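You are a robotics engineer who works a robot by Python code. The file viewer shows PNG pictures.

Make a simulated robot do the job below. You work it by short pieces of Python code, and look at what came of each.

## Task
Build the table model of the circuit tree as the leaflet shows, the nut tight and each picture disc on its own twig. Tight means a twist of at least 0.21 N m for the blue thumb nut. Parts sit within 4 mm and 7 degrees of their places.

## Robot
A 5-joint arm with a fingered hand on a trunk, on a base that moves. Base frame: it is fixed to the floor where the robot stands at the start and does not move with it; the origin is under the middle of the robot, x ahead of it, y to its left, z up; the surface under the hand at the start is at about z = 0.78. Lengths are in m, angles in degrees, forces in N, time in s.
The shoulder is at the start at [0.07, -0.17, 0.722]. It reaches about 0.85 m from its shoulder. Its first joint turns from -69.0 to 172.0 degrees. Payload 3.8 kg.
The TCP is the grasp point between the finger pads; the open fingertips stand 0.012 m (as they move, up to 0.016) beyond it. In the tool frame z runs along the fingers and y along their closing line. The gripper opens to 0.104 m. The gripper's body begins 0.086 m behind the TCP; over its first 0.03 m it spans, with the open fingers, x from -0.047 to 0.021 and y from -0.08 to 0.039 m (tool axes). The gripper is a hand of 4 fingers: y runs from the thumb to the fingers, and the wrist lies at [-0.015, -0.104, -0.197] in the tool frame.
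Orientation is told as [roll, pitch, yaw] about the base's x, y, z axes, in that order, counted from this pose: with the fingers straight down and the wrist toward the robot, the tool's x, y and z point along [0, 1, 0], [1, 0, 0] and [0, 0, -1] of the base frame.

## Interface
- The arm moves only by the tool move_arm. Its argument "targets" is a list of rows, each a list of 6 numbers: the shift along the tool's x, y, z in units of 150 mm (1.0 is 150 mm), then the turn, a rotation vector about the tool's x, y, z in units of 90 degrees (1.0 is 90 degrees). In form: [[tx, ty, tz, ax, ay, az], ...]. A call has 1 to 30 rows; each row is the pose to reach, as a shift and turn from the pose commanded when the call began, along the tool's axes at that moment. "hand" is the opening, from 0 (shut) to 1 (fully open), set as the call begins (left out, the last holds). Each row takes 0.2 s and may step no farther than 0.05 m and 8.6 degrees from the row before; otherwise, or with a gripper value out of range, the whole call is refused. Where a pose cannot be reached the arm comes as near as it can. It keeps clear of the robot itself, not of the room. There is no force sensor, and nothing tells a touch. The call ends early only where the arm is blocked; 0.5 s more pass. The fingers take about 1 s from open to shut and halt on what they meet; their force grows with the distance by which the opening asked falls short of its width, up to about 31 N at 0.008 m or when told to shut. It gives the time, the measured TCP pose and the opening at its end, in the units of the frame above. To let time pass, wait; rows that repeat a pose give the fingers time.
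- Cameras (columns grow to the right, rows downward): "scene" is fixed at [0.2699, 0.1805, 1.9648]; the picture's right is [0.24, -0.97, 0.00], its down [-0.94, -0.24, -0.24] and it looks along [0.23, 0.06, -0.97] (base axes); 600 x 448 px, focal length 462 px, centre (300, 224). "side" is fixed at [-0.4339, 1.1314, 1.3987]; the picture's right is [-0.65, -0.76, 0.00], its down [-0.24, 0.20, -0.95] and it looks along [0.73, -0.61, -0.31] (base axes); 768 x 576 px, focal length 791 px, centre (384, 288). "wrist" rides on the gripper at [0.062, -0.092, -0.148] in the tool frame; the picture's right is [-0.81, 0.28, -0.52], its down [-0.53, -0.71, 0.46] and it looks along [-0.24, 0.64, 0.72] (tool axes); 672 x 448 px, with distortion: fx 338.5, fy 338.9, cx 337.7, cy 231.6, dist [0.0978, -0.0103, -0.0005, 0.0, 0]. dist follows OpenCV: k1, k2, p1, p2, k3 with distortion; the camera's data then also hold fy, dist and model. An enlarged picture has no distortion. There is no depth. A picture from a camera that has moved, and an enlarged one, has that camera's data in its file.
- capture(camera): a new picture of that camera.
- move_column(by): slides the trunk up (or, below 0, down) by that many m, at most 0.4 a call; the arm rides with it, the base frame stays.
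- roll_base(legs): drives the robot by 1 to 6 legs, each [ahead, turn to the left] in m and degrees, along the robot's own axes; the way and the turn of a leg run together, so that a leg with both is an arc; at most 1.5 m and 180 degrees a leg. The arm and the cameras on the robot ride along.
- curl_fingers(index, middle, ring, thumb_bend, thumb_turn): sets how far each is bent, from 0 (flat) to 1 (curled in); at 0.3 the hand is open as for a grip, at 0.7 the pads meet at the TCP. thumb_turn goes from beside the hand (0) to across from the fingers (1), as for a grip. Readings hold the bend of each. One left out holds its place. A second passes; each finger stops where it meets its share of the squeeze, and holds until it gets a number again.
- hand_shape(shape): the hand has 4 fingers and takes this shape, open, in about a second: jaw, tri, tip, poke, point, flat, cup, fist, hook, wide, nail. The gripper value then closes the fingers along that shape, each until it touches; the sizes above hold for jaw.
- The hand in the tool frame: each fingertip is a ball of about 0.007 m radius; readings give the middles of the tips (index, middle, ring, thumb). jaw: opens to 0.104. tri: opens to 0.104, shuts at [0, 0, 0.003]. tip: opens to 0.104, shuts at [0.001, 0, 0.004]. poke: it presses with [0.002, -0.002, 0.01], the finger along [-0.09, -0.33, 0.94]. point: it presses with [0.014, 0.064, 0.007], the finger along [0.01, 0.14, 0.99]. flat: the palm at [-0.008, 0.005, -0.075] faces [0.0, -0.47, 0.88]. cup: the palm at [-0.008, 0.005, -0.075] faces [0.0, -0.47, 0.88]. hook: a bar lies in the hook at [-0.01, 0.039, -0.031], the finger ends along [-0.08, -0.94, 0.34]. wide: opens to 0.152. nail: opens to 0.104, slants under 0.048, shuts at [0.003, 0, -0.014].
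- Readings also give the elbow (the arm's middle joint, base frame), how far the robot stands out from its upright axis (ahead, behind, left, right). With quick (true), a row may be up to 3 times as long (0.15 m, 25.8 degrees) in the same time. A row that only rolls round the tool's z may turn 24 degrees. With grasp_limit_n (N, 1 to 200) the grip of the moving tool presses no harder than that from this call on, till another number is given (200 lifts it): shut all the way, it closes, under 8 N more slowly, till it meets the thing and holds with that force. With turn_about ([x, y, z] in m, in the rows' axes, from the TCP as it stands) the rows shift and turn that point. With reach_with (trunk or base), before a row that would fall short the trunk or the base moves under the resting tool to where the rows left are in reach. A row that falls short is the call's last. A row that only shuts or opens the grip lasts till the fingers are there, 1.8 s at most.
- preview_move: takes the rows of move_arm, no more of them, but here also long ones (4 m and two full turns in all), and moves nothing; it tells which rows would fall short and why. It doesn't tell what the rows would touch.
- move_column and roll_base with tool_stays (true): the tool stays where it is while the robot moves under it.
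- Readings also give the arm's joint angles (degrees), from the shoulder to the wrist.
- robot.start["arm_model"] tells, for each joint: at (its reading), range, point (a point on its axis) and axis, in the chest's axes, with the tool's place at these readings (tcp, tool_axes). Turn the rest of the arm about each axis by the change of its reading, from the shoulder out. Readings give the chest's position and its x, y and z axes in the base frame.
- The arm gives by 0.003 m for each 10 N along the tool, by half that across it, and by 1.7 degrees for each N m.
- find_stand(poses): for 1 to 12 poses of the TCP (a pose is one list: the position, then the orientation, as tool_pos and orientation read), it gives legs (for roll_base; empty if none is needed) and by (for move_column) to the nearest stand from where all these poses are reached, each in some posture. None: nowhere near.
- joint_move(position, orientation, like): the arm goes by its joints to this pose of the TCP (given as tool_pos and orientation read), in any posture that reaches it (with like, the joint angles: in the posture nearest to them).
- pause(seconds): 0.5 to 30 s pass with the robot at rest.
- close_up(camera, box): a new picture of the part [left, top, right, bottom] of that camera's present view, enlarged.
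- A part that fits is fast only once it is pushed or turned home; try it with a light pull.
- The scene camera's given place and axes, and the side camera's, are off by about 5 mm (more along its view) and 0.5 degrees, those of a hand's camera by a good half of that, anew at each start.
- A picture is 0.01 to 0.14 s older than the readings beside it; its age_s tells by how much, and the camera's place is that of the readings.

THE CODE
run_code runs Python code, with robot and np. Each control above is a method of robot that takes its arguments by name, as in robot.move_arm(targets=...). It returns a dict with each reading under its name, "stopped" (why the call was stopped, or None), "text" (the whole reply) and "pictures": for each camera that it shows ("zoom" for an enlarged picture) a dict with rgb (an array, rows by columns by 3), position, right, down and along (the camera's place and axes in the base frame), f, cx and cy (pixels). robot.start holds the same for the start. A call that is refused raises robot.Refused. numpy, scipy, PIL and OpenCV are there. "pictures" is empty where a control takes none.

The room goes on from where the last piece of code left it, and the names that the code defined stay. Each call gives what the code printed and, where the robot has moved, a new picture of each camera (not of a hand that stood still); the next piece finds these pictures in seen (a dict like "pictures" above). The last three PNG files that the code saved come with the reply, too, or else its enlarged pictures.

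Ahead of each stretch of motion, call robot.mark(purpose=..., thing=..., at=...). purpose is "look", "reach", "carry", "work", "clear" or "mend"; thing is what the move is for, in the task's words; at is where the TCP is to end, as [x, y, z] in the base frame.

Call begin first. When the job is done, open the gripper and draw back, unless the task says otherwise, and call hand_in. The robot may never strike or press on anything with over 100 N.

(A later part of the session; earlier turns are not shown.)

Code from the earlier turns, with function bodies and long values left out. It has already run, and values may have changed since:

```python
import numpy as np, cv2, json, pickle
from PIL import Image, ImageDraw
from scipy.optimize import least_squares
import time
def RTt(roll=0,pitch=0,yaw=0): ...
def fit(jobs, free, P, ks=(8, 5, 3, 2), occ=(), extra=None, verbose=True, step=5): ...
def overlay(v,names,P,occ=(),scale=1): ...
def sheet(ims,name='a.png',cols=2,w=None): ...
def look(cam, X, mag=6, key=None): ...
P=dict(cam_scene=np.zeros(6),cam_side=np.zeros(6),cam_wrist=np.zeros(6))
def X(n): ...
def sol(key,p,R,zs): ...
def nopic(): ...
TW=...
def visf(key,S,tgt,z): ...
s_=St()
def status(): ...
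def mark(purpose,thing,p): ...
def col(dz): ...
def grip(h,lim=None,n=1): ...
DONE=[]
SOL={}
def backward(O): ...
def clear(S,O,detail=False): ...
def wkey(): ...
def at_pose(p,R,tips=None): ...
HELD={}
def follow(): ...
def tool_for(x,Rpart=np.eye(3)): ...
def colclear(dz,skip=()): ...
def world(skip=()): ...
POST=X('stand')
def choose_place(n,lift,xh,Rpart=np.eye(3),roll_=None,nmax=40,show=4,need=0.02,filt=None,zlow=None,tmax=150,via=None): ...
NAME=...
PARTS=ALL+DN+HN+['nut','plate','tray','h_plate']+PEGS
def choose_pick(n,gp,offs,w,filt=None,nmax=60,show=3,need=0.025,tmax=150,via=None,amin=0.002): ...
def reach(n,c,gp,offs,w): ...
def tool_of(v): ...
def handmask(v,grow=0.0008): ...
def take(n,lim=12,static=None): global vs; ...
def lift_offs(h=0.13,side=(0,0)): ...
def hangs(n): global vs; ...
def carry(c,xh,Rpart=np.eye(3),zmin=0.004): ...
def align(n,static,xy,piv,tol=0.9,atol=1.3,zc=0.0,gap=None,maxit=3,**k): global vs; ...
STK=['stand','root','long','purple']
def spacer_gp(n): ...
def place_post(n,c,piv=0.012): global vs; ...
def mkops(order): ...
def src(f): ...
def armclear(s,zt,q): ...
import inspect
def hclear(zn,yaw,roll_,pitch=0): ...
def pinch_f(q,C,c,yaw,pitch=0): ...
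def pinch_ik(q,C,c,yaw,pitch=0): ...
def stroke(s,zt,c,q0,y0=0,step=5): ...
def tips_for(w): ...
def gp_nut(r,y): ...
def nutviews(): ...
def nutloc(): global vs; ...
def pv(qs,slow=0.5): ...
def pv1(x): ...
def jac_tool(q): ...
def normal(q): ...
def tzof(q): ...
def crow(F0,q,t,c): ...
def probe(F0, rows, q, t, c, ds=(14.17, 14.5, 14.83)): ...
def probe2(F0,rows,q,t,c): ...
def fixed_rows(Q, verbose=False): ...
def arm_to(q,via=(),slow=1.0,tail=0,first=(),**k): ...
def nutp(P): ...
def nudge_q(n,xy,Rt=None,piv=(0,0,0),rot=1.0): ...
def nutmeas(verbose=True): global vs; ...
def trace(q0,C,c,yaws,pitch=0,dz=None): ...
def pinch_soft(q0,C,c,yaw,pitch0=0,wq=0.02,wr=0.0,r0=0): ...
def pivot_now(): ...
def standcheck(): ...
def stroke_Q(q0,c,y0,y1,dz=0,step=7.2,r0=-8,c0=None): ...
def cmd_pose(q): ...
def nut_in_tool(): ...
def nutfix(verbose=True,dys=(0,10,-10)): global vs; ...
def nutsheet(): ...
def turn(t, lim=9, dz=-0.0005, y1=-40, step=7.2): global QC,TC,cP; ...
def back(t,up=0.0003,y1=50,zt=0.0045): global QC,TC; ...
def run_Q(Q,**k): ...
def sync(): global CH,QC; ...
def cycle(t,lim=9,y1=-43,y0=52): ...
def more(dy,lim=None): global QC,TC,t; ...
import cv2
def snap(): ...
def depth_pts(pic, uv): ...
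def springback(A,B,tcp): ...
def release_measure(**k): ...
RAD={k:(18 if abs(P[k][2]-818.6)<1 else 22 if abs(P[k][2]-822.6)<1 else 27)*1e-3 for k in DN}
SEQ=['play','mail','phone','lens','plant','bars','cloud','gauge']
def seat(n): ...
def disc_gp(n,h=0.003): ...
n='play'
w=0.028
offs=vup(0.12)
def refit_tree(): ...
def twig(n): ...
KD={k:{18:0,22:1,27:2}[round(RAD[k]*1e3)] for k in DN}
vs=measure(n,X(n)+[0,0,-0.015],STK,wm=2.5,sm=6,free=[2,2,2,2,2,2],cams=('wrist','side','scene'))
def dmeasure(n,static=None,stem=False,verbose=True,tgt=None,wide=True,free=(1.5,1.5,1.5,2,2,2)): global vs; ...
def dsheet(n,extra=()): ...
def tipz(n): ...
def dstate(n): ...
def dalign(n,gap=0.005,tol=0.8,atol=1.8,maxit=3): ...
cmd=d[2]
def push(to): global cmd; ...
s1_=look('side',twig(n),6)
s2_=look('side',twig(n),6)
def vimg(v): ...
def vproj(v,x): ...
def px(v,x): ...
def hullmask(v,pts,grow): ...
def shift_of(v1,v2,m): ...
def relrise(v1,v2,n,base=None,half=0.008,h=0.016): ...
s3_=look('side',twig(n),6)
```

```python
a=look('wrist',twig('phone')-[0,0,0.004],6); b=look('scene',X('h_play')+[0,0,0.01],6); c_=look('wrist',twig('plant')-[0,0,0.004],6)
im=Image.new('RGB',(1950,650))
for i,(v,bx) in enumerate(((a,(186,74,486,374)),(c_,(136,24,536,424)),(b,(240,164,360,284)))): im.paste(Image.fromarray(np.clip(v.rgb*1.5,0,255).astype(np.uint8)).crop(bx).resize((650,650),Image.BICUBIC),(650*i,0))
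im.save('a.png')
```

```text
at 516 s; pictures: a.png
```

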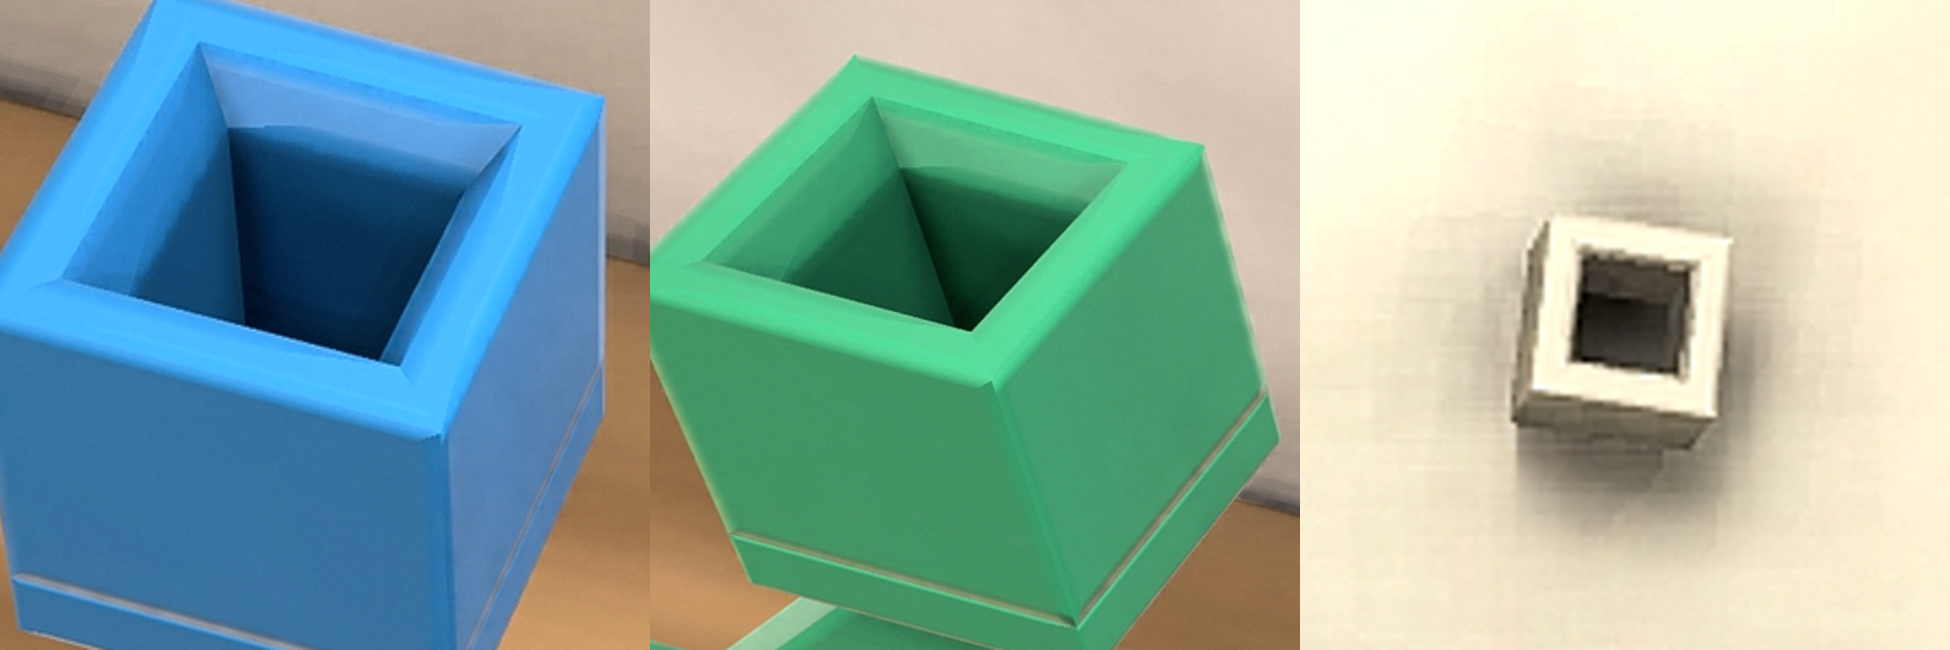

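```python
col((2.0-cmd)*1e-3); cmd=2.0; follow(); grip(0,25); dmeasure(n,verbose=False); d,_=dstate(n); cmd=d[2]; t_in=HELD['t'].copy()
z=push(-16.5); sA=look('side',twig(n),6); print(relrise(s1_,sA,n))
z=push(-22.5); sB=look('side',twig(n),6); print(relrise(s1_,sB,n))
dsheet(n,['purple'])
```

```text
tip off [-0.55  0.69] over mouth 0.8 ang [ 0.6 -2.4  1.1]
  tip off [1.41 1.5 ] over mouth -13.4 ang [-0.3 -2.6  1.1]
   asked -16.5 lag 3.1 slip [ 0.7  0.9 -0.6] w 0.0052
   socket rose 0.69, disc rose 0.40 mm
-0.29115389670692604
  tip off [0.5 1.8] over mouth -14.1 ang [-0.7 -2.3  1.1]
   asked -22.5 lag 8.4 slip [ 1.7  1.1 -0.5] w 0.004
   socket rose -0.31, disc rose -0.76 mm
-0.4447148018585817
at 519 s; pictures: scene, wrist, side, a.png
```

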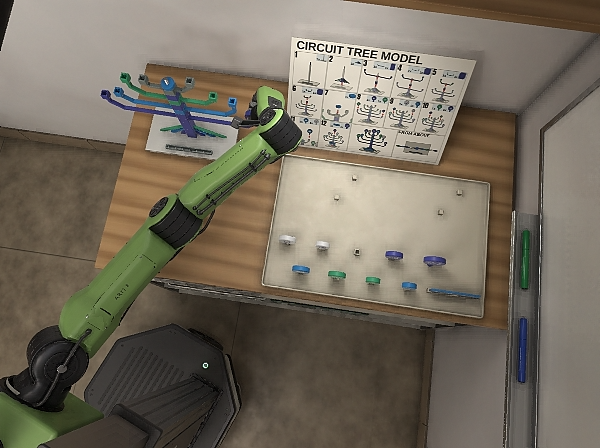

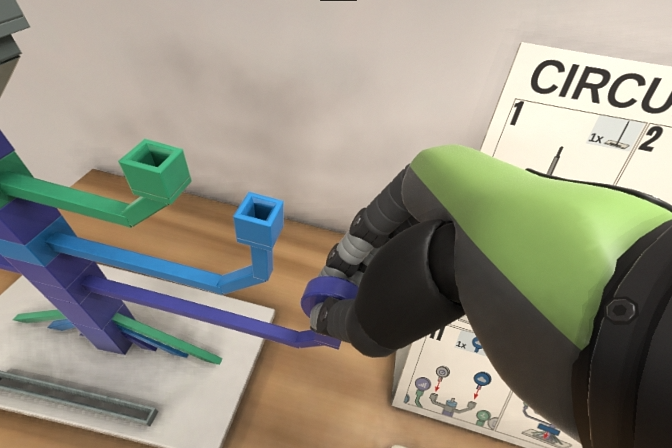

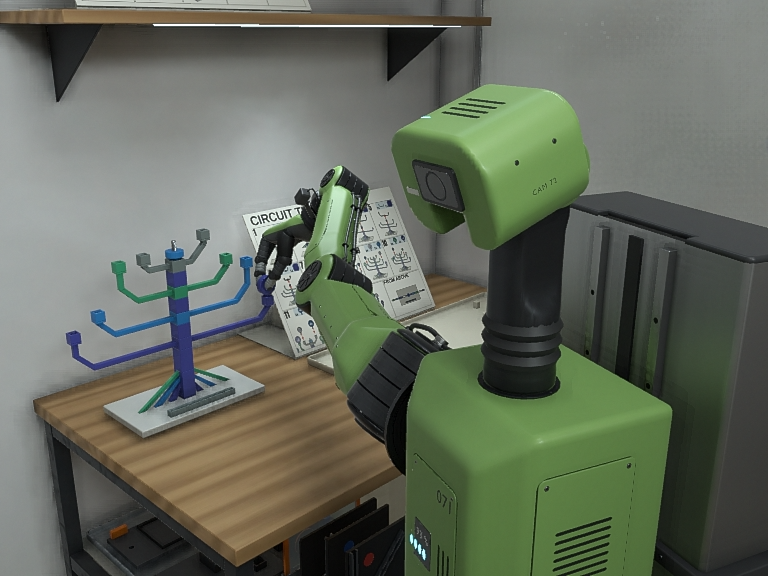

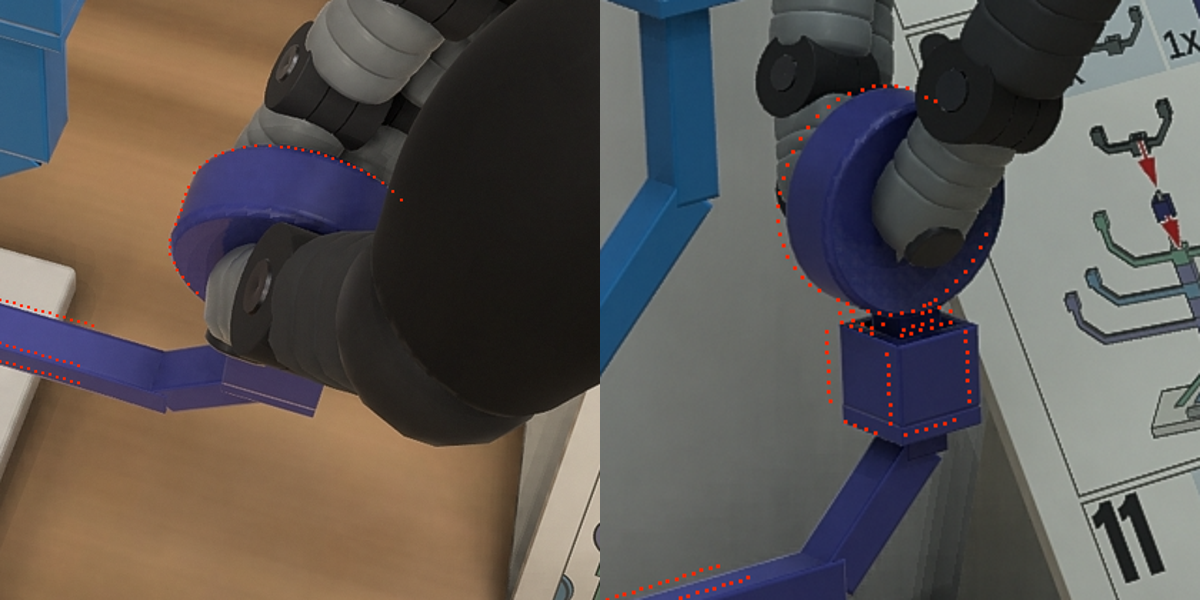

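```python
z=push(-10.5); sC=look('side',twig(n),6); print(relrise(sA,sC,n)); dsheet(n,['purple'])
```

```text
tip off [0.82 1.98] over mouth -8.8 ang [-1.  -1.3  1.2]
   asked -10.5 lag 1.7 slip [ 1.3  0.6 -0.5] w 0.0039
   socket rose 0.09, disc rose 3.70 mm
3.6063830055160677
at 520 s; pictures: scene, wrist, side, a.png
```

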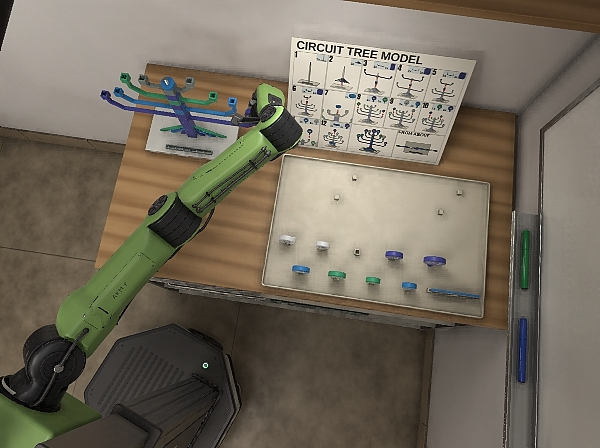

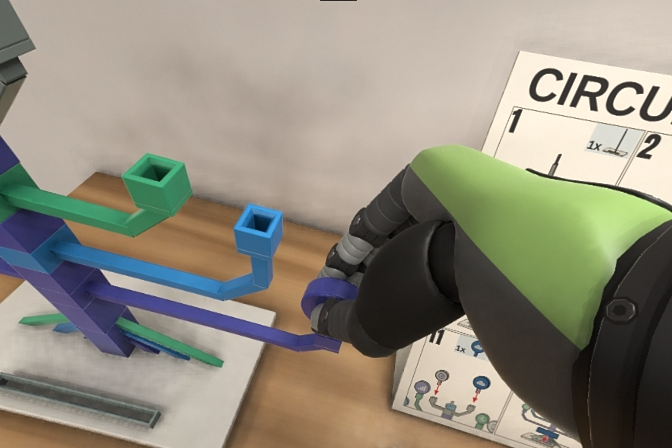

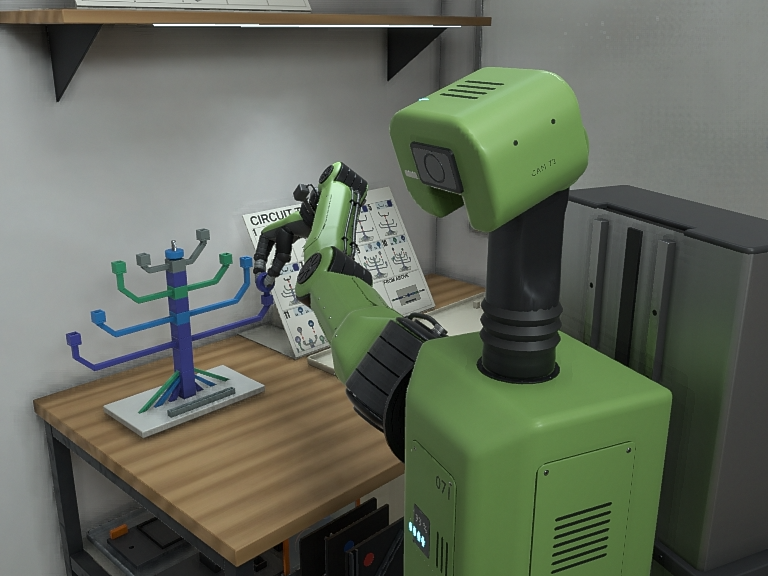

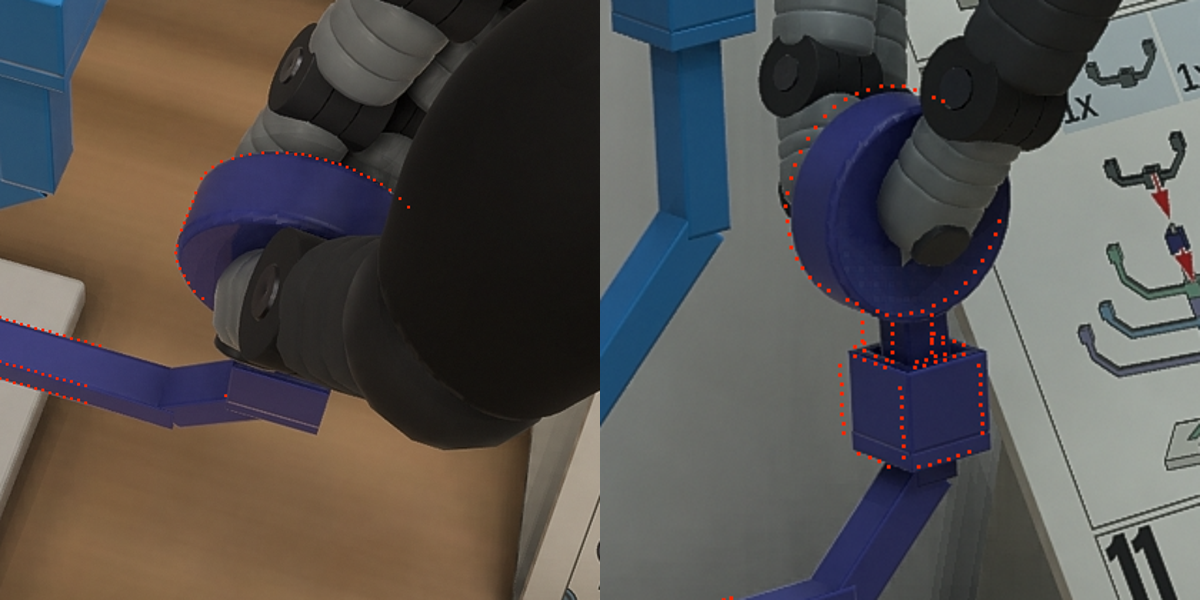

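```python
col(-0.0048); cmd-=4.8; follow(); mark('clear',NAME[n],s_.p); grip(0.28); HELD.clear(); DONE.append(n); STK.append(n)
def seat(n): return twig(n)+[0,0,(P['dd'][KD[n]]+P['stem'][1]-13.5)*1e-3] if n in TW else POST+[0,0,0.259+0.002+0.014+0.027]
P[n]=np.r_[seat(n)*1e3,0,0,0]; time.sleep(0.8)
def seated(n):
    global vs
    b=TW[n][0]; k=wkey(); t=X(n)+[0,0,-0.018]; vs=[handmask(look('wrist',t,2.6,k)),handmask(look('side',t,6))]
    v2=[handmask(look('side',twig(m),6)) for m in TW if TW[m][0]==b and m!=n]+[handmask(look('scene',twig(m),6)) for m in TW if TW[m][0]==b]
    fit([(v,[b]) for v in [vs[1]]+v2],{b:[0.2,0.2,0.2,1,0.2,0.3]},P,ks=(8,5,3,2),occ=PARTS,verbose=False,step=3)
    P[n]=np.r_[seat(n)*1e3,0,0,0]; dmeasure(n,verbose=False); d,a=dstate(n); print('  branch',np.round(P[b][3:],2)); return d,a
d,a=seated(n); dsheet(n,['purple'])
n='mail'; gp=disc_gp(n); C=choose_pick(n,gp,offs,w,show=5,via=10,nmax=80)
```

```text
tip off [ 0.   -0.52] over mouth -13.1 ang [ 1.   0.4 -0.2]
  branch [-0.19 -0.16  0.02]
124.2 r12 y0 [ 0.04  0.65 50.    0.41] [142 130  28 -90 -85] [ 121  122   19 -101  -63] cost 5.4 col +0.197 ba legs [[0.0, -15.72], [0.06, -3.48]] col +0.000 clear (0.0439, 'shelf', 8) end (9, '', -1) appr (0.0217, 'h_mail') []
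125.9 r12 y0 [ 0.    0.6  55.    0.47] [146 134  25 -82 -86] [130 126  21 -98 -70] cost 5.6 col +0.225 ba legs [[0.0, -14.2]] col +0.031 clear (0.0253, 'shelf', 8) end (0.0594, 'mail', 34) appr (0.0217, 'h_mail') []
126.2 r12 y0 [-0.04  0.55 65.    0.43] [150 135  43 -91 -81] [ 134  130   39 -107  -55] cost 6.8 col +0.219 ba legs [[0.0, -32.12], [-0.07, 27.92]] col +0.000 clear (0.0287, 'shelf', 8) end (9, '', -1) appr (0.0217, 'h_mail') []
127.2 r12 y0 [-0.08  0.55 65.    0.42] [146 132  36 -86 -77] [ 135  126   39 -103  -59] cost 8.5 col +0.208 ba legs [[0.0, -35.73], [-0.1, 0.0], [0.0, 31.53]] col +0.000 clear (0.0357, 'shelf', 8) end (9, '', -1) appr (0.0217, 'h_mail') []
128.2 r0 y0 [-0.08  0.6  65.    0.41] [143 132  34 -77 -83] [140 126  49 -97 -77] cost 10.3 col +0.201 ba legs [[0.0, -64.66], [-0.09, 0.0], [0.0, 60.47]] col +0.000 clear (0.0408, 'shelf', 8) end (9, '', -1) appr (0.0231, 'h_mail') []
at 522 s; pictures: scene, wrist, side, a.png
```

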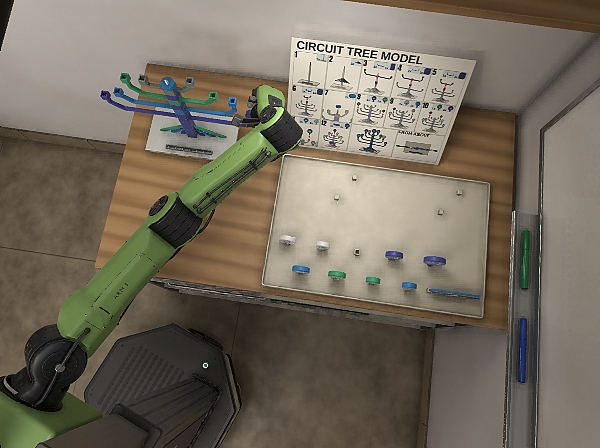

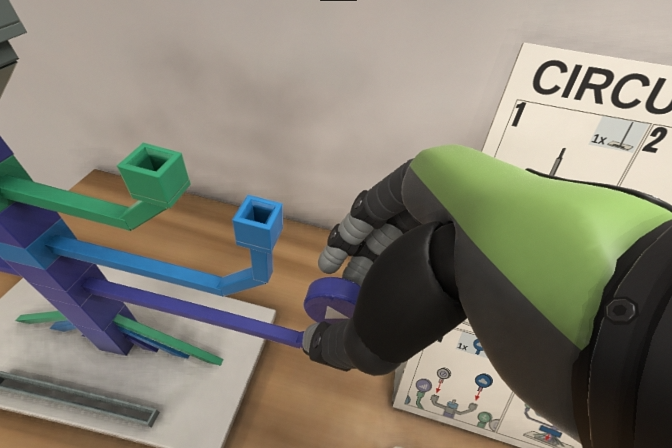

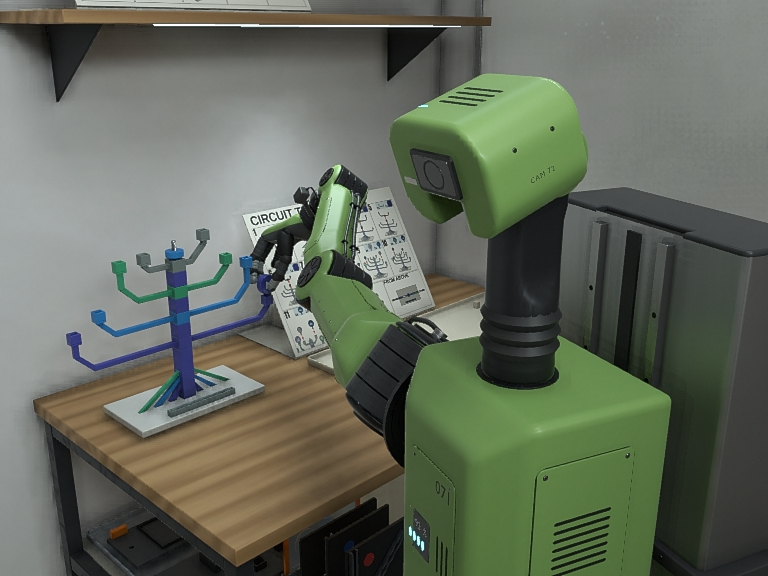

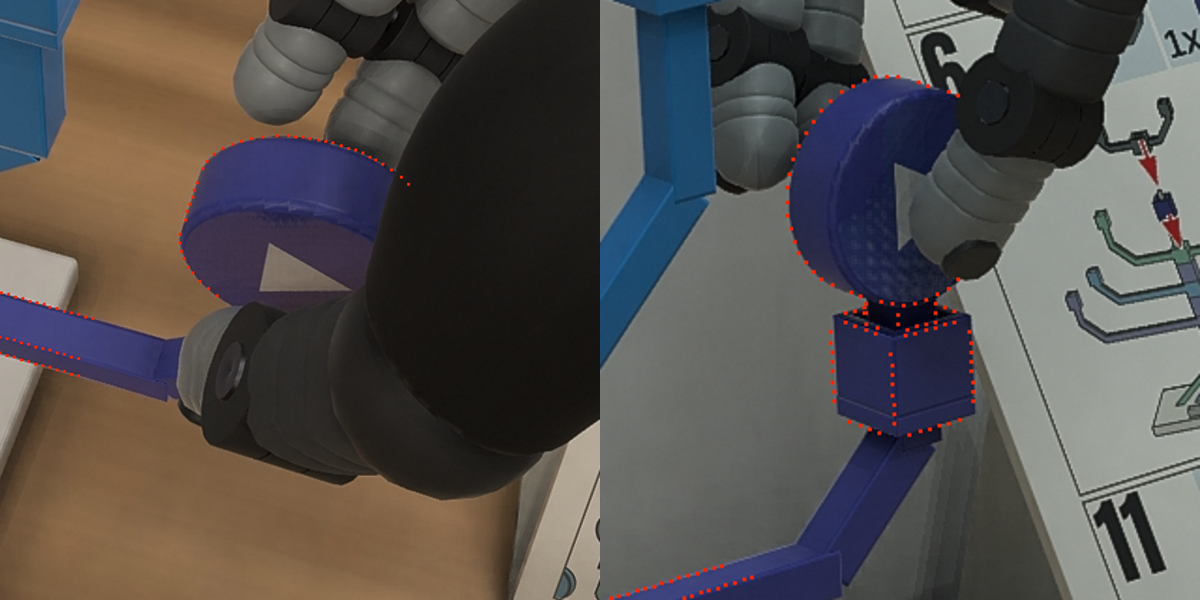

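```python
def seat(n): return twig(n)+[0,0,(P['dd'][KD[n]]+P['stem'][1]-13.2)*1e-3] if n in TW else POST+[0,0,0.259+0.002+0.014+0.027]
def fetch(n,c,gp,offs,w,lim=15):
    tp,err=reach(n,c,gp,offs,w); status()
    assert abs(err[0])<3.5 and abs(err[1])<3.5 and abs(err[2])<3.5,err
    take(n,lim=lim)
def plan_disc(n,r,**k): return choose_place(n,lift_offs(0.12),seat(n)+[0,0,0.026],roll_=r,zlow=seat(n)[2]+0.007,via=10,show=4,**k)
def insert_disc(n):
    global cmd,t_in
    dmeasure(n); assert dalign(n)
    mark('work',NAME[n],tool_for(seat(n))[0]); d,_=dstate(n); cmd=d[2]; t_in=HELD['t'].copy()
    cl=colclear((-14.5-cmd)*1e-3)[0]; print(cl); assert all(v[0]>0.001 for v in cl.values())
    z=push(-14.8)
    if z<-12.3:
        mark('clear',NAME[n],s_.p); grip(0.28); HELD.clear(); DONE.append(n); STK.append(n); P[n]=np.r_[seat(n)*1e3,0,0,0]; time.sleep(0.6); d,a=seated(n)
    dsheet(n,[TW[n][0]]); status()
def place_disc(n,c):
    mark('carry',NAME[n],tool_for(seat(n))[0]); carry(c,seat(n)+[0,0,0.026]); insert_disc(n)
print(colclear(0.2))
fetch(n,C[1],gp,offs,w); C=plan_disc(n,12); sheet([overlay(v,[n],P) for v in vs[:1]],w=400,cols=1)
```

```text
({'play': (0.0075, 322)}, 72)
rot err [ 0.05 -1.63  0.05] q [146.2 133.8  26.2 -81.4 -87.7] clear {'mail': 0.0084}
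  selfloc j [ 0.45 -0.05 -0.19 -0.04  0.01  0.13] score 307
  rot err [ 0.05 -1.78  0.06] dist [  1.    1.2 -22.7]
  selfloc j [-0.61  0.56  0.47  0.03  0.01  0.05] score 256
  err [ 0.   0.7 -0.3] rpy [10.4  0.2  0. ] tips [[20.9, 7.7, 3.5], [21.0, -7.4, 1.1], [-22.0, 0.8, 3.7]]
t 534.0 tcp [453.2  87.1 828.5] rpy [10.41  0.16 -0.  ] base [ 0.005  0.606 54.995] zt 1.2978 q [145.7 133.7  25.5 -81.3 -87.3] w 0.0265 | fk err [ 0.2  0.5 -1.2] [-0.15 -0.   -0.09]
closed w 0.0069 part moved [ 0.3 -0.   0.   1.2  0.3  0. ] in hand [-1.   0.4  6. ]
lift [130. 127.  21. -98. -72.] {'h_mail': -0.001, 'table': 0.0027}
118.6 [  0.    0.6 125.    0.1] [110 131  48 -89  -7] cost 8.2 col -0.038 ab legs [[0.0, 70.01]] col -0.125 clear (0.0206, 'shelf', 5603) end (0.0224, 'shelf', 10) []
119.1 [  0.     0.75 110.     0.41] [134 135  24 -54 -36] cost 6.0 col +0.142 ba legs [[0.0, 19.05], [0.15, 35.95]] col +0.000 clear (0.0301, 'purple', 4452) end (0.0301, 'purple', 85) []
119.6 [ -0.04   0.55 120.     0.1 ] [103 121  34 -80  -1] cost 8.2 col -0.041 ba legs [[-0.07, -7.46], [0.0, 72.46]] col -0.125 clear (0.0244, 'phone', 1686) end (0.0263, 'shelf', 10) []
120.5 [  0.     0.6  120.     0.06] [107 124  51 -95  -5] cost 8.4 col -0.085 ab legs [[0.0, 65.01]] col -0.125 clear (0.0206, 'shelf', 5443) end (0.0224, 'shelf', 10) []
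at 535 s; pictures: scene, wrist, side, a.png
```

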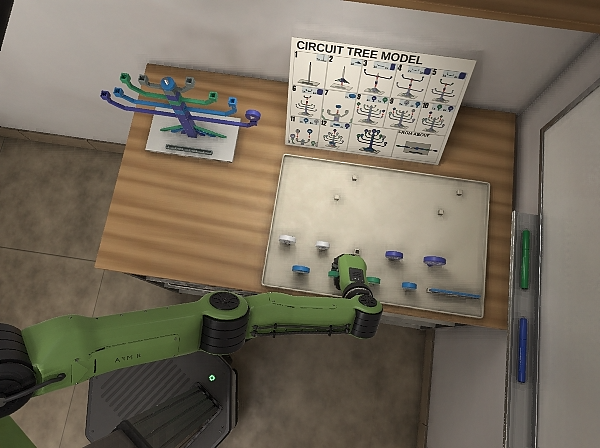

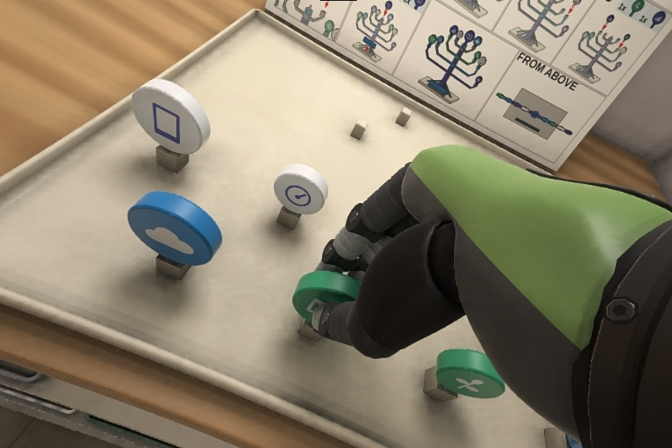

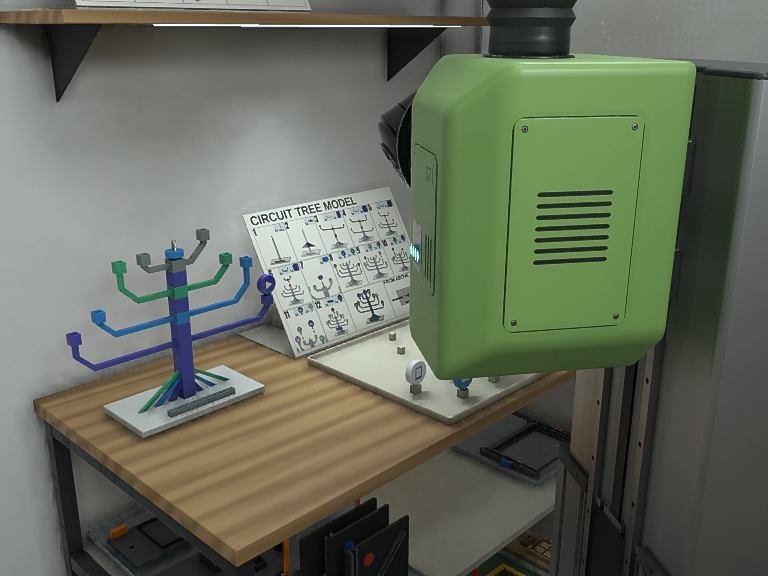

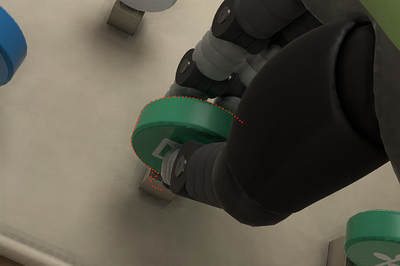

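```python
place_disc(n,C[0])
```

```text
in-hand change [ 0.2 -0.5  0.2  2.5 -0.3  0.7]
t 545.0 tcp [ 784.  698. 1182.] rpy [10.  -0.4 -4.1] base [  0.005   0.607 124.423] zt 1.2591 q [107.  130.9  50.2 -92.1  -4.5] w 0.0061 | fk err [ 0.2 -0.6 -0.9] [-0.05  0.1   0.08]
  mail [ 783.11  698.57 1176.01   -1.68   -0.18   -0.03] vs hand [-0.2  0.3  0.4 -1.3 -0.1 -0. ] j [-1.1  -0.46 -0.33  0.02 -0.02 -0.01] score 554 
  tip off [ 0.02 -6.44] over mouth 180.1 ang [-1.5 -0.2 -0. ]
nudge [0.13 6.4 ] dz -4.6 dq [ 0.72 -0.53 -0.09  0.1  -1.07]
  mail [ 782.25  705.76 1004.09   -1.72    0.75    0.09] vs hand [-0.3 -0.5 -0.2 -1.3  0.8  0.1] j [-0.48  0.21 -1.5  -0.05 -0.1   0.05] score 740 
  tip off [-1.47  0.86] over mouth 8.2 ang [-1.5  0.7  0.1]
nudge [ 0.75 -0.65] dz -7.8 dq [ 1.73 -0.03  0.79  0.65 -2.19]
  mail [ 782.55  705.25 1001.06   -0.63   -0.37   -0.15] vs hand [-0.5  0.2  0.5 -0.2 -0.6 -0.3] j [-1.19 -0.61 -1.12 -0.13  0.04  0.03] score 789 
  tip off [-0.42  0.16] over mouth 5.1 ang [-0.4 -0.4 -0.2]
  tip off [-0.42  0.16] over mouth 5.1 ang [-0.4 -0.4 -0.2]
{}
  tip off [-0.56 -0.33] over mouth -13.5 ang [ 0.  -0.3  0.2]
   asked -14.8 lag 1.3 slip [-0.2  0.9  1.2] w 0.0061
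  tip off [-0.31  0.03] over mouth -13.4 ang [ 0.1 -0.1 -0.1]
  branch [-0.01 -0.14  0.04]
t 552.5 tcp [782.9 704.1 986.5] rpy [10.14 -0.47 -1.45] base [  0.005   0.609 124.374] zt 1.0765 q [109.7 130.3  51.3 -91.9  -7.7] w 0.0273 | fk err [-0.5 -1.5 -1.1] [-0.12  0.26  0.02]
at 553 s; pictures: scene, wrist, side, a.png
```

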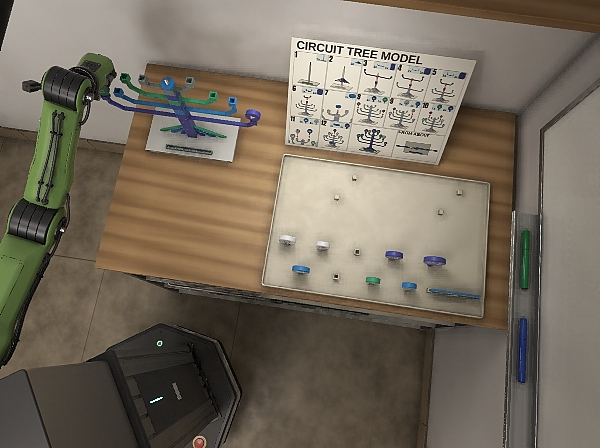

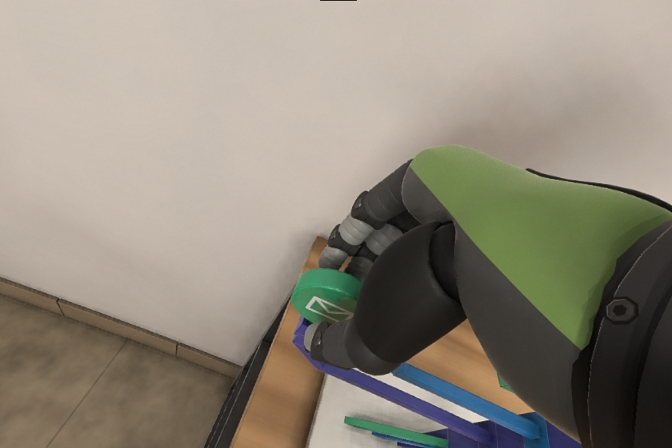

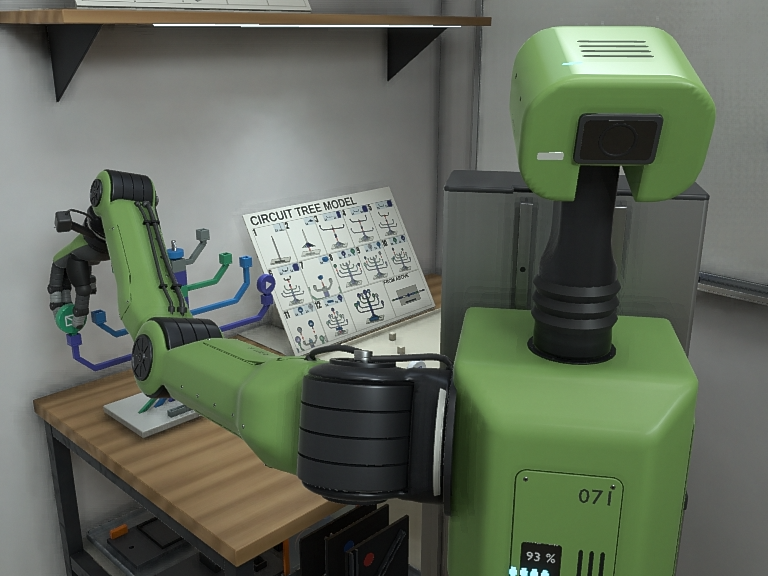

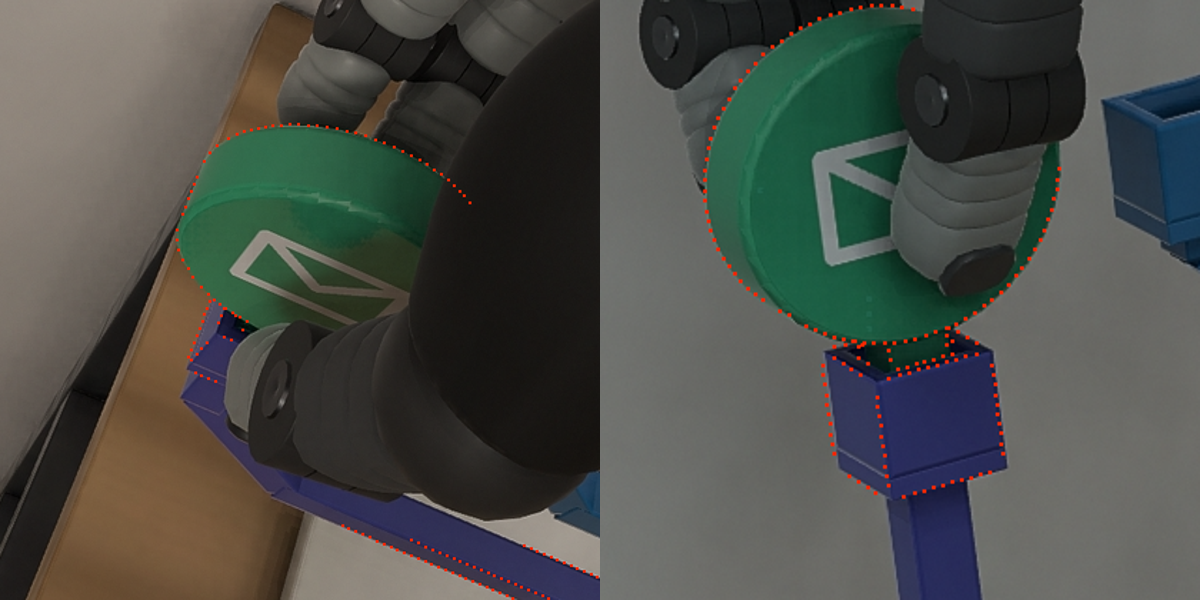

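```python
allS=np.vstack([s for s in SOL.values() if len(s)]); print([ (np.unique(allS[:,i]).min(),np.unique(allS[:,i]).max(),len(np.unique(np.round(allS[:,i],3)))) for i in range(3)])
BG=np.array([[u,v,h] for u in np.unique(np.round(allS[:,0],3)) for v in np.arange(0,allS[:,1].max()+0.01,0.05) for h in np.arange(-30,171,5)])
def ops_now():
    O=[]
    for n in SEQ:
        if n in DONE: continue
        tw=twig(n); rs=dict(lens=(-12,-20),bars=(-12,0,12,24),gauge=(-12,0,12,24),cloud=(12,24)).get(n,(0,12,24))
        O.append((n,[(r,0,sol((n,r,0,'g'),X(n),RTt(r),[0.83]),sol(('tw',n,r),tw,RTt(r),[tw[2]+0.02,max(tw[2]+0.06,1.05)])) for r in rs],0.83,max(tw[2]+0.07,1.05)))
    if 'plate' not in DONE: O.append(('plate',[(0,0,sol(('plate',0,-20),X('plate'),RTt(0,-20,0),[0.815,0.92]),sol(('slot',0,-20),POST+[-0.05,0,0],RTt(0,-20,0),[0.825,0.92]))],0.82,0.92))
    O.append(('book',[(r,0,sol(('book',r,0,'g'),X('book'),RTt(r),[0.83]),sol(('post',r,'book'),POST,RTt(r),[1.095,1.13])) for r in(0,12)],0.83,1.13))
    out=[]
    for n,opts,za,zb in O:
        tg=twig(n) if n in TW else (POST+[-0.05,0,0.02] if n=='plate' else POST+[0,0,0.27])
        out.append((n,[(r,y,A,visf((n,r,len(B),B.sum()),B,tg,tg[2]+0.04)) for r,y,A,B in opts],za,zb))
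    return out
t0=time.time(); VAL=backward(ops_now()); print(time.time()-t0)
for k in VAL: print(k,[(l['r'],len(l['A']),len(l['B']),round(l['va'].min(),1)) for l in VAL[k]])
n='phone'; gp=disc_gp(n); C=choose_pick(n,gp,offs,w,show=5,via=10,nmax=80)
```

```text
[(np.float64(-0.12), np.float64(0.040000000000000036), 5), (np.float64(0.0), np.float64(0.8), 17), (np.float64(-25.0), np.float64(130.0), 32)]
25.951257467269897
book [(0, 469, 403, np.float64(5.8)), (12, 420, 462, np.float64(5.5))]
plate [(0, 260, 390, np.float64(21.6))]
gauge [(-12, 655, 251, np.float64(36.4)), (0, 635, 389, np.float64(36.5)), (12, 617, 462, np.float64(36.5)), (24, 582, 497, np.float64(35.4))]
cloud [(12, 598, 473, np.float64(46.1)), (24, 562, 479, np.float64(46.3))]
bars [(-12, 512, 232, np.float64(62.1)), (0, 513, 355, np.float64(59.9)), (12, 548, 429, np.float64(59.6)), (24, 454, 480, np.float64(58.7))]
plant [(0, 537, 437, np.float64(72.2)), (12, 548, 475, np.float64(69.9)), (24, 501, 521, np.float64(71.1))]
lens [(-12, 489, 208, np.float64(87.5)), (-20, 521, 131, np.float64(86.5))]
phone [(0, 667, 438, np.float64(99.3)), (12, 662, 474, np.float64(99.2)), (24, 607, 517, np.float64(97.5))]
108.9 r12 y0 [ 0.04  0.75 55.    0.41] [142 129  25 -84 -81] [ 129  122   27 -101  -63] cost 6.7 col +0.167 ba legs [[0.0, -26.94], [0.15, -42.44]] col +0.000 clear (0.0286, 'shelf', 145) end (9, '', -1) appr (0.0218, 'h_phone') []
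109.3 r24 y0 [ 0.    0.7  55.    0.39] [143 125  22 -90 -71] [ 133  118   28 -107  -55] cost 6.5 col +0.143 ba legs [[0.1, -62.09], [0.0, -7.28]] col +0.000 clear (0.041, 'grey', 652) end (9, '', -1) appr (0.0202, 'h_phone') []
109.4 r12 y0 [ 0.    0.65 70.    0.42] [151 135  48 -92 -78] [ 133  130   41 -107  -55] cost 6.3 col +0.150 ba legs [[0.04, -54.13]] col +0.028 clear (0.0416, 'shelf', 76) end (0.0594, 'phone', 34) appr (0.0218, 'h_phone') []
110.2 r12 y0 [-0.04  0.65 70.    0.41] [147 132  40 -86 -74] [ 138  127   46 -104  -58] cost 8.0 col +0.167 ba legs [[0.06, 26.4], [0.0, -80.77]] col +0.000 clear (0.0301, 'shelf', 7) end (9, '', -1) appr (0.0218, 'h_phone') []
110.3 r0 y0 [-0.04  0.7  70.    0.41] [144 133  37 -76 -80] [140 127  52 -96 -74] cost 6.2 col +0.166 ba legs [[0.1, -16.01], [0.0, -38.36]] col +0.000 clear (0.0305, 'shelf', 7) end (9, '', -1) appr (0.0232, 'h_phone') []
at 553 s; pictures: none, as the robot has not moved
```

```python
print(colclear(0.15))
c=C[2]; fetch(n,c,gp,offs,w); C=plan_disc(n,c[1]); sheet([overlay(v,[n],P) for v in vs[:1]],w=400,cols=1)
```

```text
({'mail': (0.0069, 346)}, 72)
rot err [-0.01  0.13 -0.  ] q [151.6 135.2  49.3 -92.7 -78.1] clear {'phone': 0.008}
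  selfloc j [-0.02  0.79 -0.44  0.01 -0.    0.06] score 104
  rot err [ 0.02 -0.27  0.01] dist [  3.   -0.5 -20.8]
  selfloc j [-0.51  0.18 -0.38  0.    0.02  0.01] score 89
  err [1.7 1.  1. ] rpy [11.7 -0.2  0.2] tips [[23.0, 9.9, 4.9], [23.2, -6.3, 2.5], [-20.4, 0.4, 4.2]]
t 564.3 tcp [524.8 222.7 830.8] rpy [11.66 -0.23  0.22] base [-0.     0.648 70.407] zt 1.2547 q [151.6 135.   49.1 -92.4 -78.3] w 0.027 | fk err [-0.1 -0.2 -0.7] [-0.18  0.04  0.07]
closed w 0.0068 part moved [-0.3 -0.  -0.   1.2 -0.2  0. ] in hand [-1.6 -2.2  7.8]
lift [ 132.  130.   40. -108.  -55.] {'h_phone': -0.001, 'table': 0.0029}
98.8 [-0.04  0.55 85.    0.12] [117 107  34 -86 -26] cost 4.6 col +0.000 ba legs [[-0.11, -5.22], [0.0, 19.81]] col -0.044 clear (0.0419, 'shelf', 2722) end (0.0295, 'blue', 1534) []
100.5 [-0.04  0.5  90.    0.1 ] [115 108  39 -90 -21] cost 4.7 col +0.000 ba legs [[-0.15, 8.96], [0.0, 10.63]] col -0.070 clear (0.0236, 'shelf', 2734) end (0.0236, 'shelf', 10) []
100.7 [ -0.04   0.45 100.     0.14] [116 116  39 -85 -21] cost 4.7 col +0.000 ba legs [[-0.2, 16.37], [0.0, 13.22]] col -0.028 clear (0.0317, 'blue', 3017) end (0.0295, 'blue', 1534) []
100.7 [-0.04  0.55 80.    0.07] [115  99  36 -91 -22] cost 5.8 col -0.044 ba legs [[-0.11, -5.22], [0.0, 14.81]] col -0.050 clear (0.0245, 'cloud', 388) end (0.0295, 'blue', 1534) []
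at 566 s; pictures: scene, wrist, side, a.png
```

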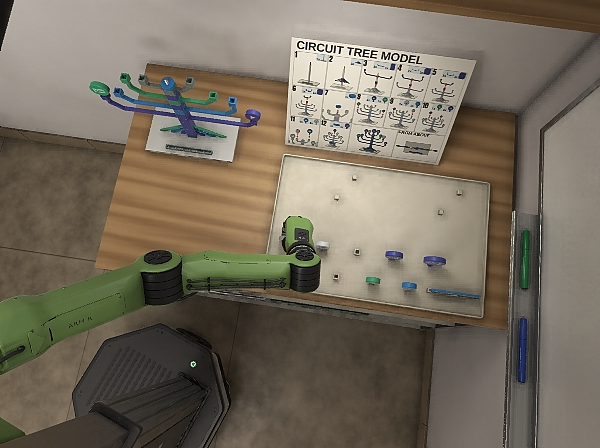

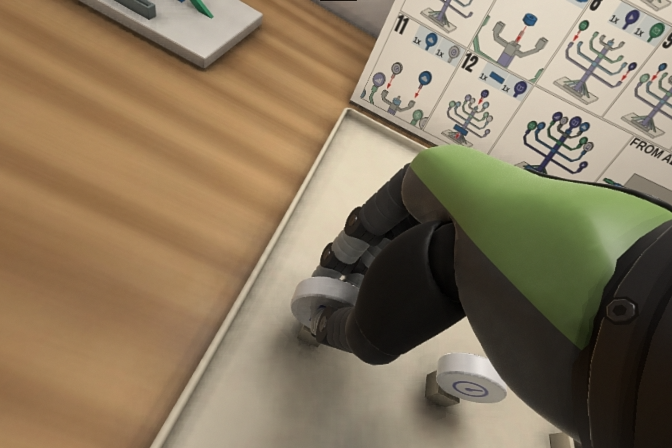

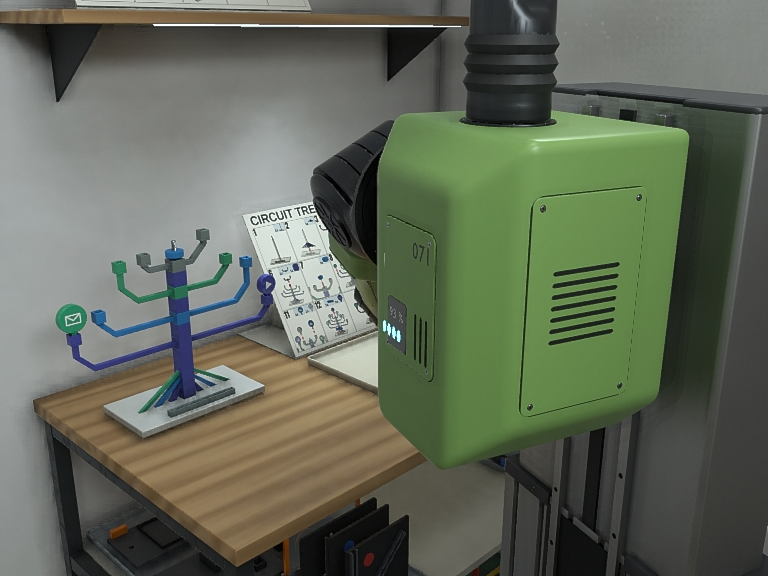

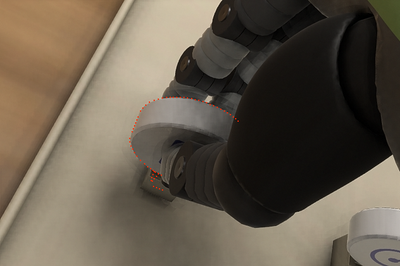

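```python
place_disc(n,C[0])
if n in DONE:
    n='lens'; gp=disc_gp(n,0.005)
    for r in (-12,-20):
        p,R=gp(r,0); p2=p-X(n)+seat(n); print(r,clear(np.vstack([at_pose(p2,R,tips_for(w_))+[0,0,z,0] for z in np.arange(0,0.1,0.004) for w_ in (0.008,0.028)]),world((n,)),True))
    C=choose_pick(n,gp,offs,w,show=5,via=10,nmax=80)
```

```text
in-hand change [-1.2 -0.5  0.1  2.6  0.2  0.6]
arm path (0.0318, 'shelf', 1600) [115.6 106.9  37.7 -88.2 -22.7] 1.154
t 572.6 tcp [ 783.7  386.1 1152.9] rpy [11.5 -0.7 -3.4] base [-0.039  0.553 85.678] zt 1.2550 q [115.7 106.9  37.8 -88.4 -22.8] w 0.0053 | fk err [ 1.1  0.5 -1.8] [ 0.03 -0.09 -0.04]
  phone [ 779.64  385.35 1145.21    1.11   -1.42   -1.54] vs hand [-0.6 -0.2  0.1  1.2 -1.5 -1.5] j [-0.64  1.16 -1.24  0.1  -0.1  -0.  ] score 1164 
  tip off [-2.05 -0.62] over mouth 94.4 ang [ 1.1 -1.4 -1.5]
nudge [ 2.81 -0.61] dz -22.0 dq [ 0.41  0.77 -3.75  2.7   0.92]
  phone [ 783.26  384.57 1058.4     0.63   -0.32   -0.3 ] vs hand [ 0.2  0.  -0.2  0.5  0.1 -0.2] j [ 0.38 -0.61 -0.63  0.   -0.12  0.07] score 1594 
  tip off [ 0.8  -0.58] over mouth 7.5 ang [ 0.6 -0.3 -0.3]
  tip off [ 0.8  -0.58] over mouth 7.5 ang [ 0.6 -0.3 -0.3]
{}
  tip off [ 0.09 -0.12] over mouth -13.5 ang [ 0.  -0.2 -0.8]
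   asked -14.8 lag 1.3 slip [ 0.1 -0.1 -0.4] w 0.0054
  tip off [0.05 0.07] over mouth -13.3 ang [-0.8 -0.3  0. ]
  branch [ 0.05 -0.1   0.02]
t 577.6 tcp [ 785.7  385.6 1044. ] rpy [12.7   0.53 -4.45] base [-0.038  0.553 85.678] zt 1.1677 q [116.3 107.6  33.9 -85.3 -22. ] w 0.0281 | fk err [-2.1 -0.2 -0.9] [-0.1   0.03 -0.17]
-12 {'green': (0.0081, 30)}
-20 {'mail': (0.0118, 11)}
93.6 r-20 y0 [-0.04  0.55 55.    0.39] [140 127  24 -59 -98] [136 122  40 -82 -92] cost 3.5 col +0.058 ba legs [[0.0, -30.68]] col +0.000 clear (0.0334, 'phone', 55) end (9, '', -1) appr (0.0191, 'h_lens') []
95.9 r-12 y0 [-0.04  0.5  60.    0.4 ] [142 131  34 -71 -93] [138 125  48 -91 -86] cost 4.7 col +0.060 ba legs [[-0.05, 0.0], [0.0, -27.66]] col +0.000 clear (0.0351, 'phone', 55) end (9, '', -1) appr (0.0201, 'h_lens') []
97.5 r-20 y0 [-0.08  0.45 70.    0.43] [148 135  43 -63 -96] [146 130  59 -84 -92] cost 5.0 col +0.090 ba legs [[0.0, -20.3], [-0.11, 4.62]] col +0.000 clear (0.0407, 'shelf', 7) end (9, '', -1) appr (0.0191, 'h_lens') []
97.9 r-20 y0 [-0.12  0.45 70.    0.42] [142 133  30 -55 -91] [140 128  49 -79 -87] cost 6.7 col +0.085 ba legs [[0.0, -52.98], [-0.13, 37.3]] col +0.000 clear (0.0448, 'shelf', 7) end (9, '', -1) appr (0.0191, 'h_lens') []
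98.7 r-12 y0 [-0.04  0.55 50.    0.37] [135 123  15 -63 -91] [131 117  32 -85 -84] cost 4.7 col +0.050 ba legs [[0.0, -35.68]] col -0.014 clear (0.0259, 'phone', 55) end (9, '', -1) appr (0.0201, 'h_lens') []
at 578 s; pictures: scene, wrist, side, a.png
```

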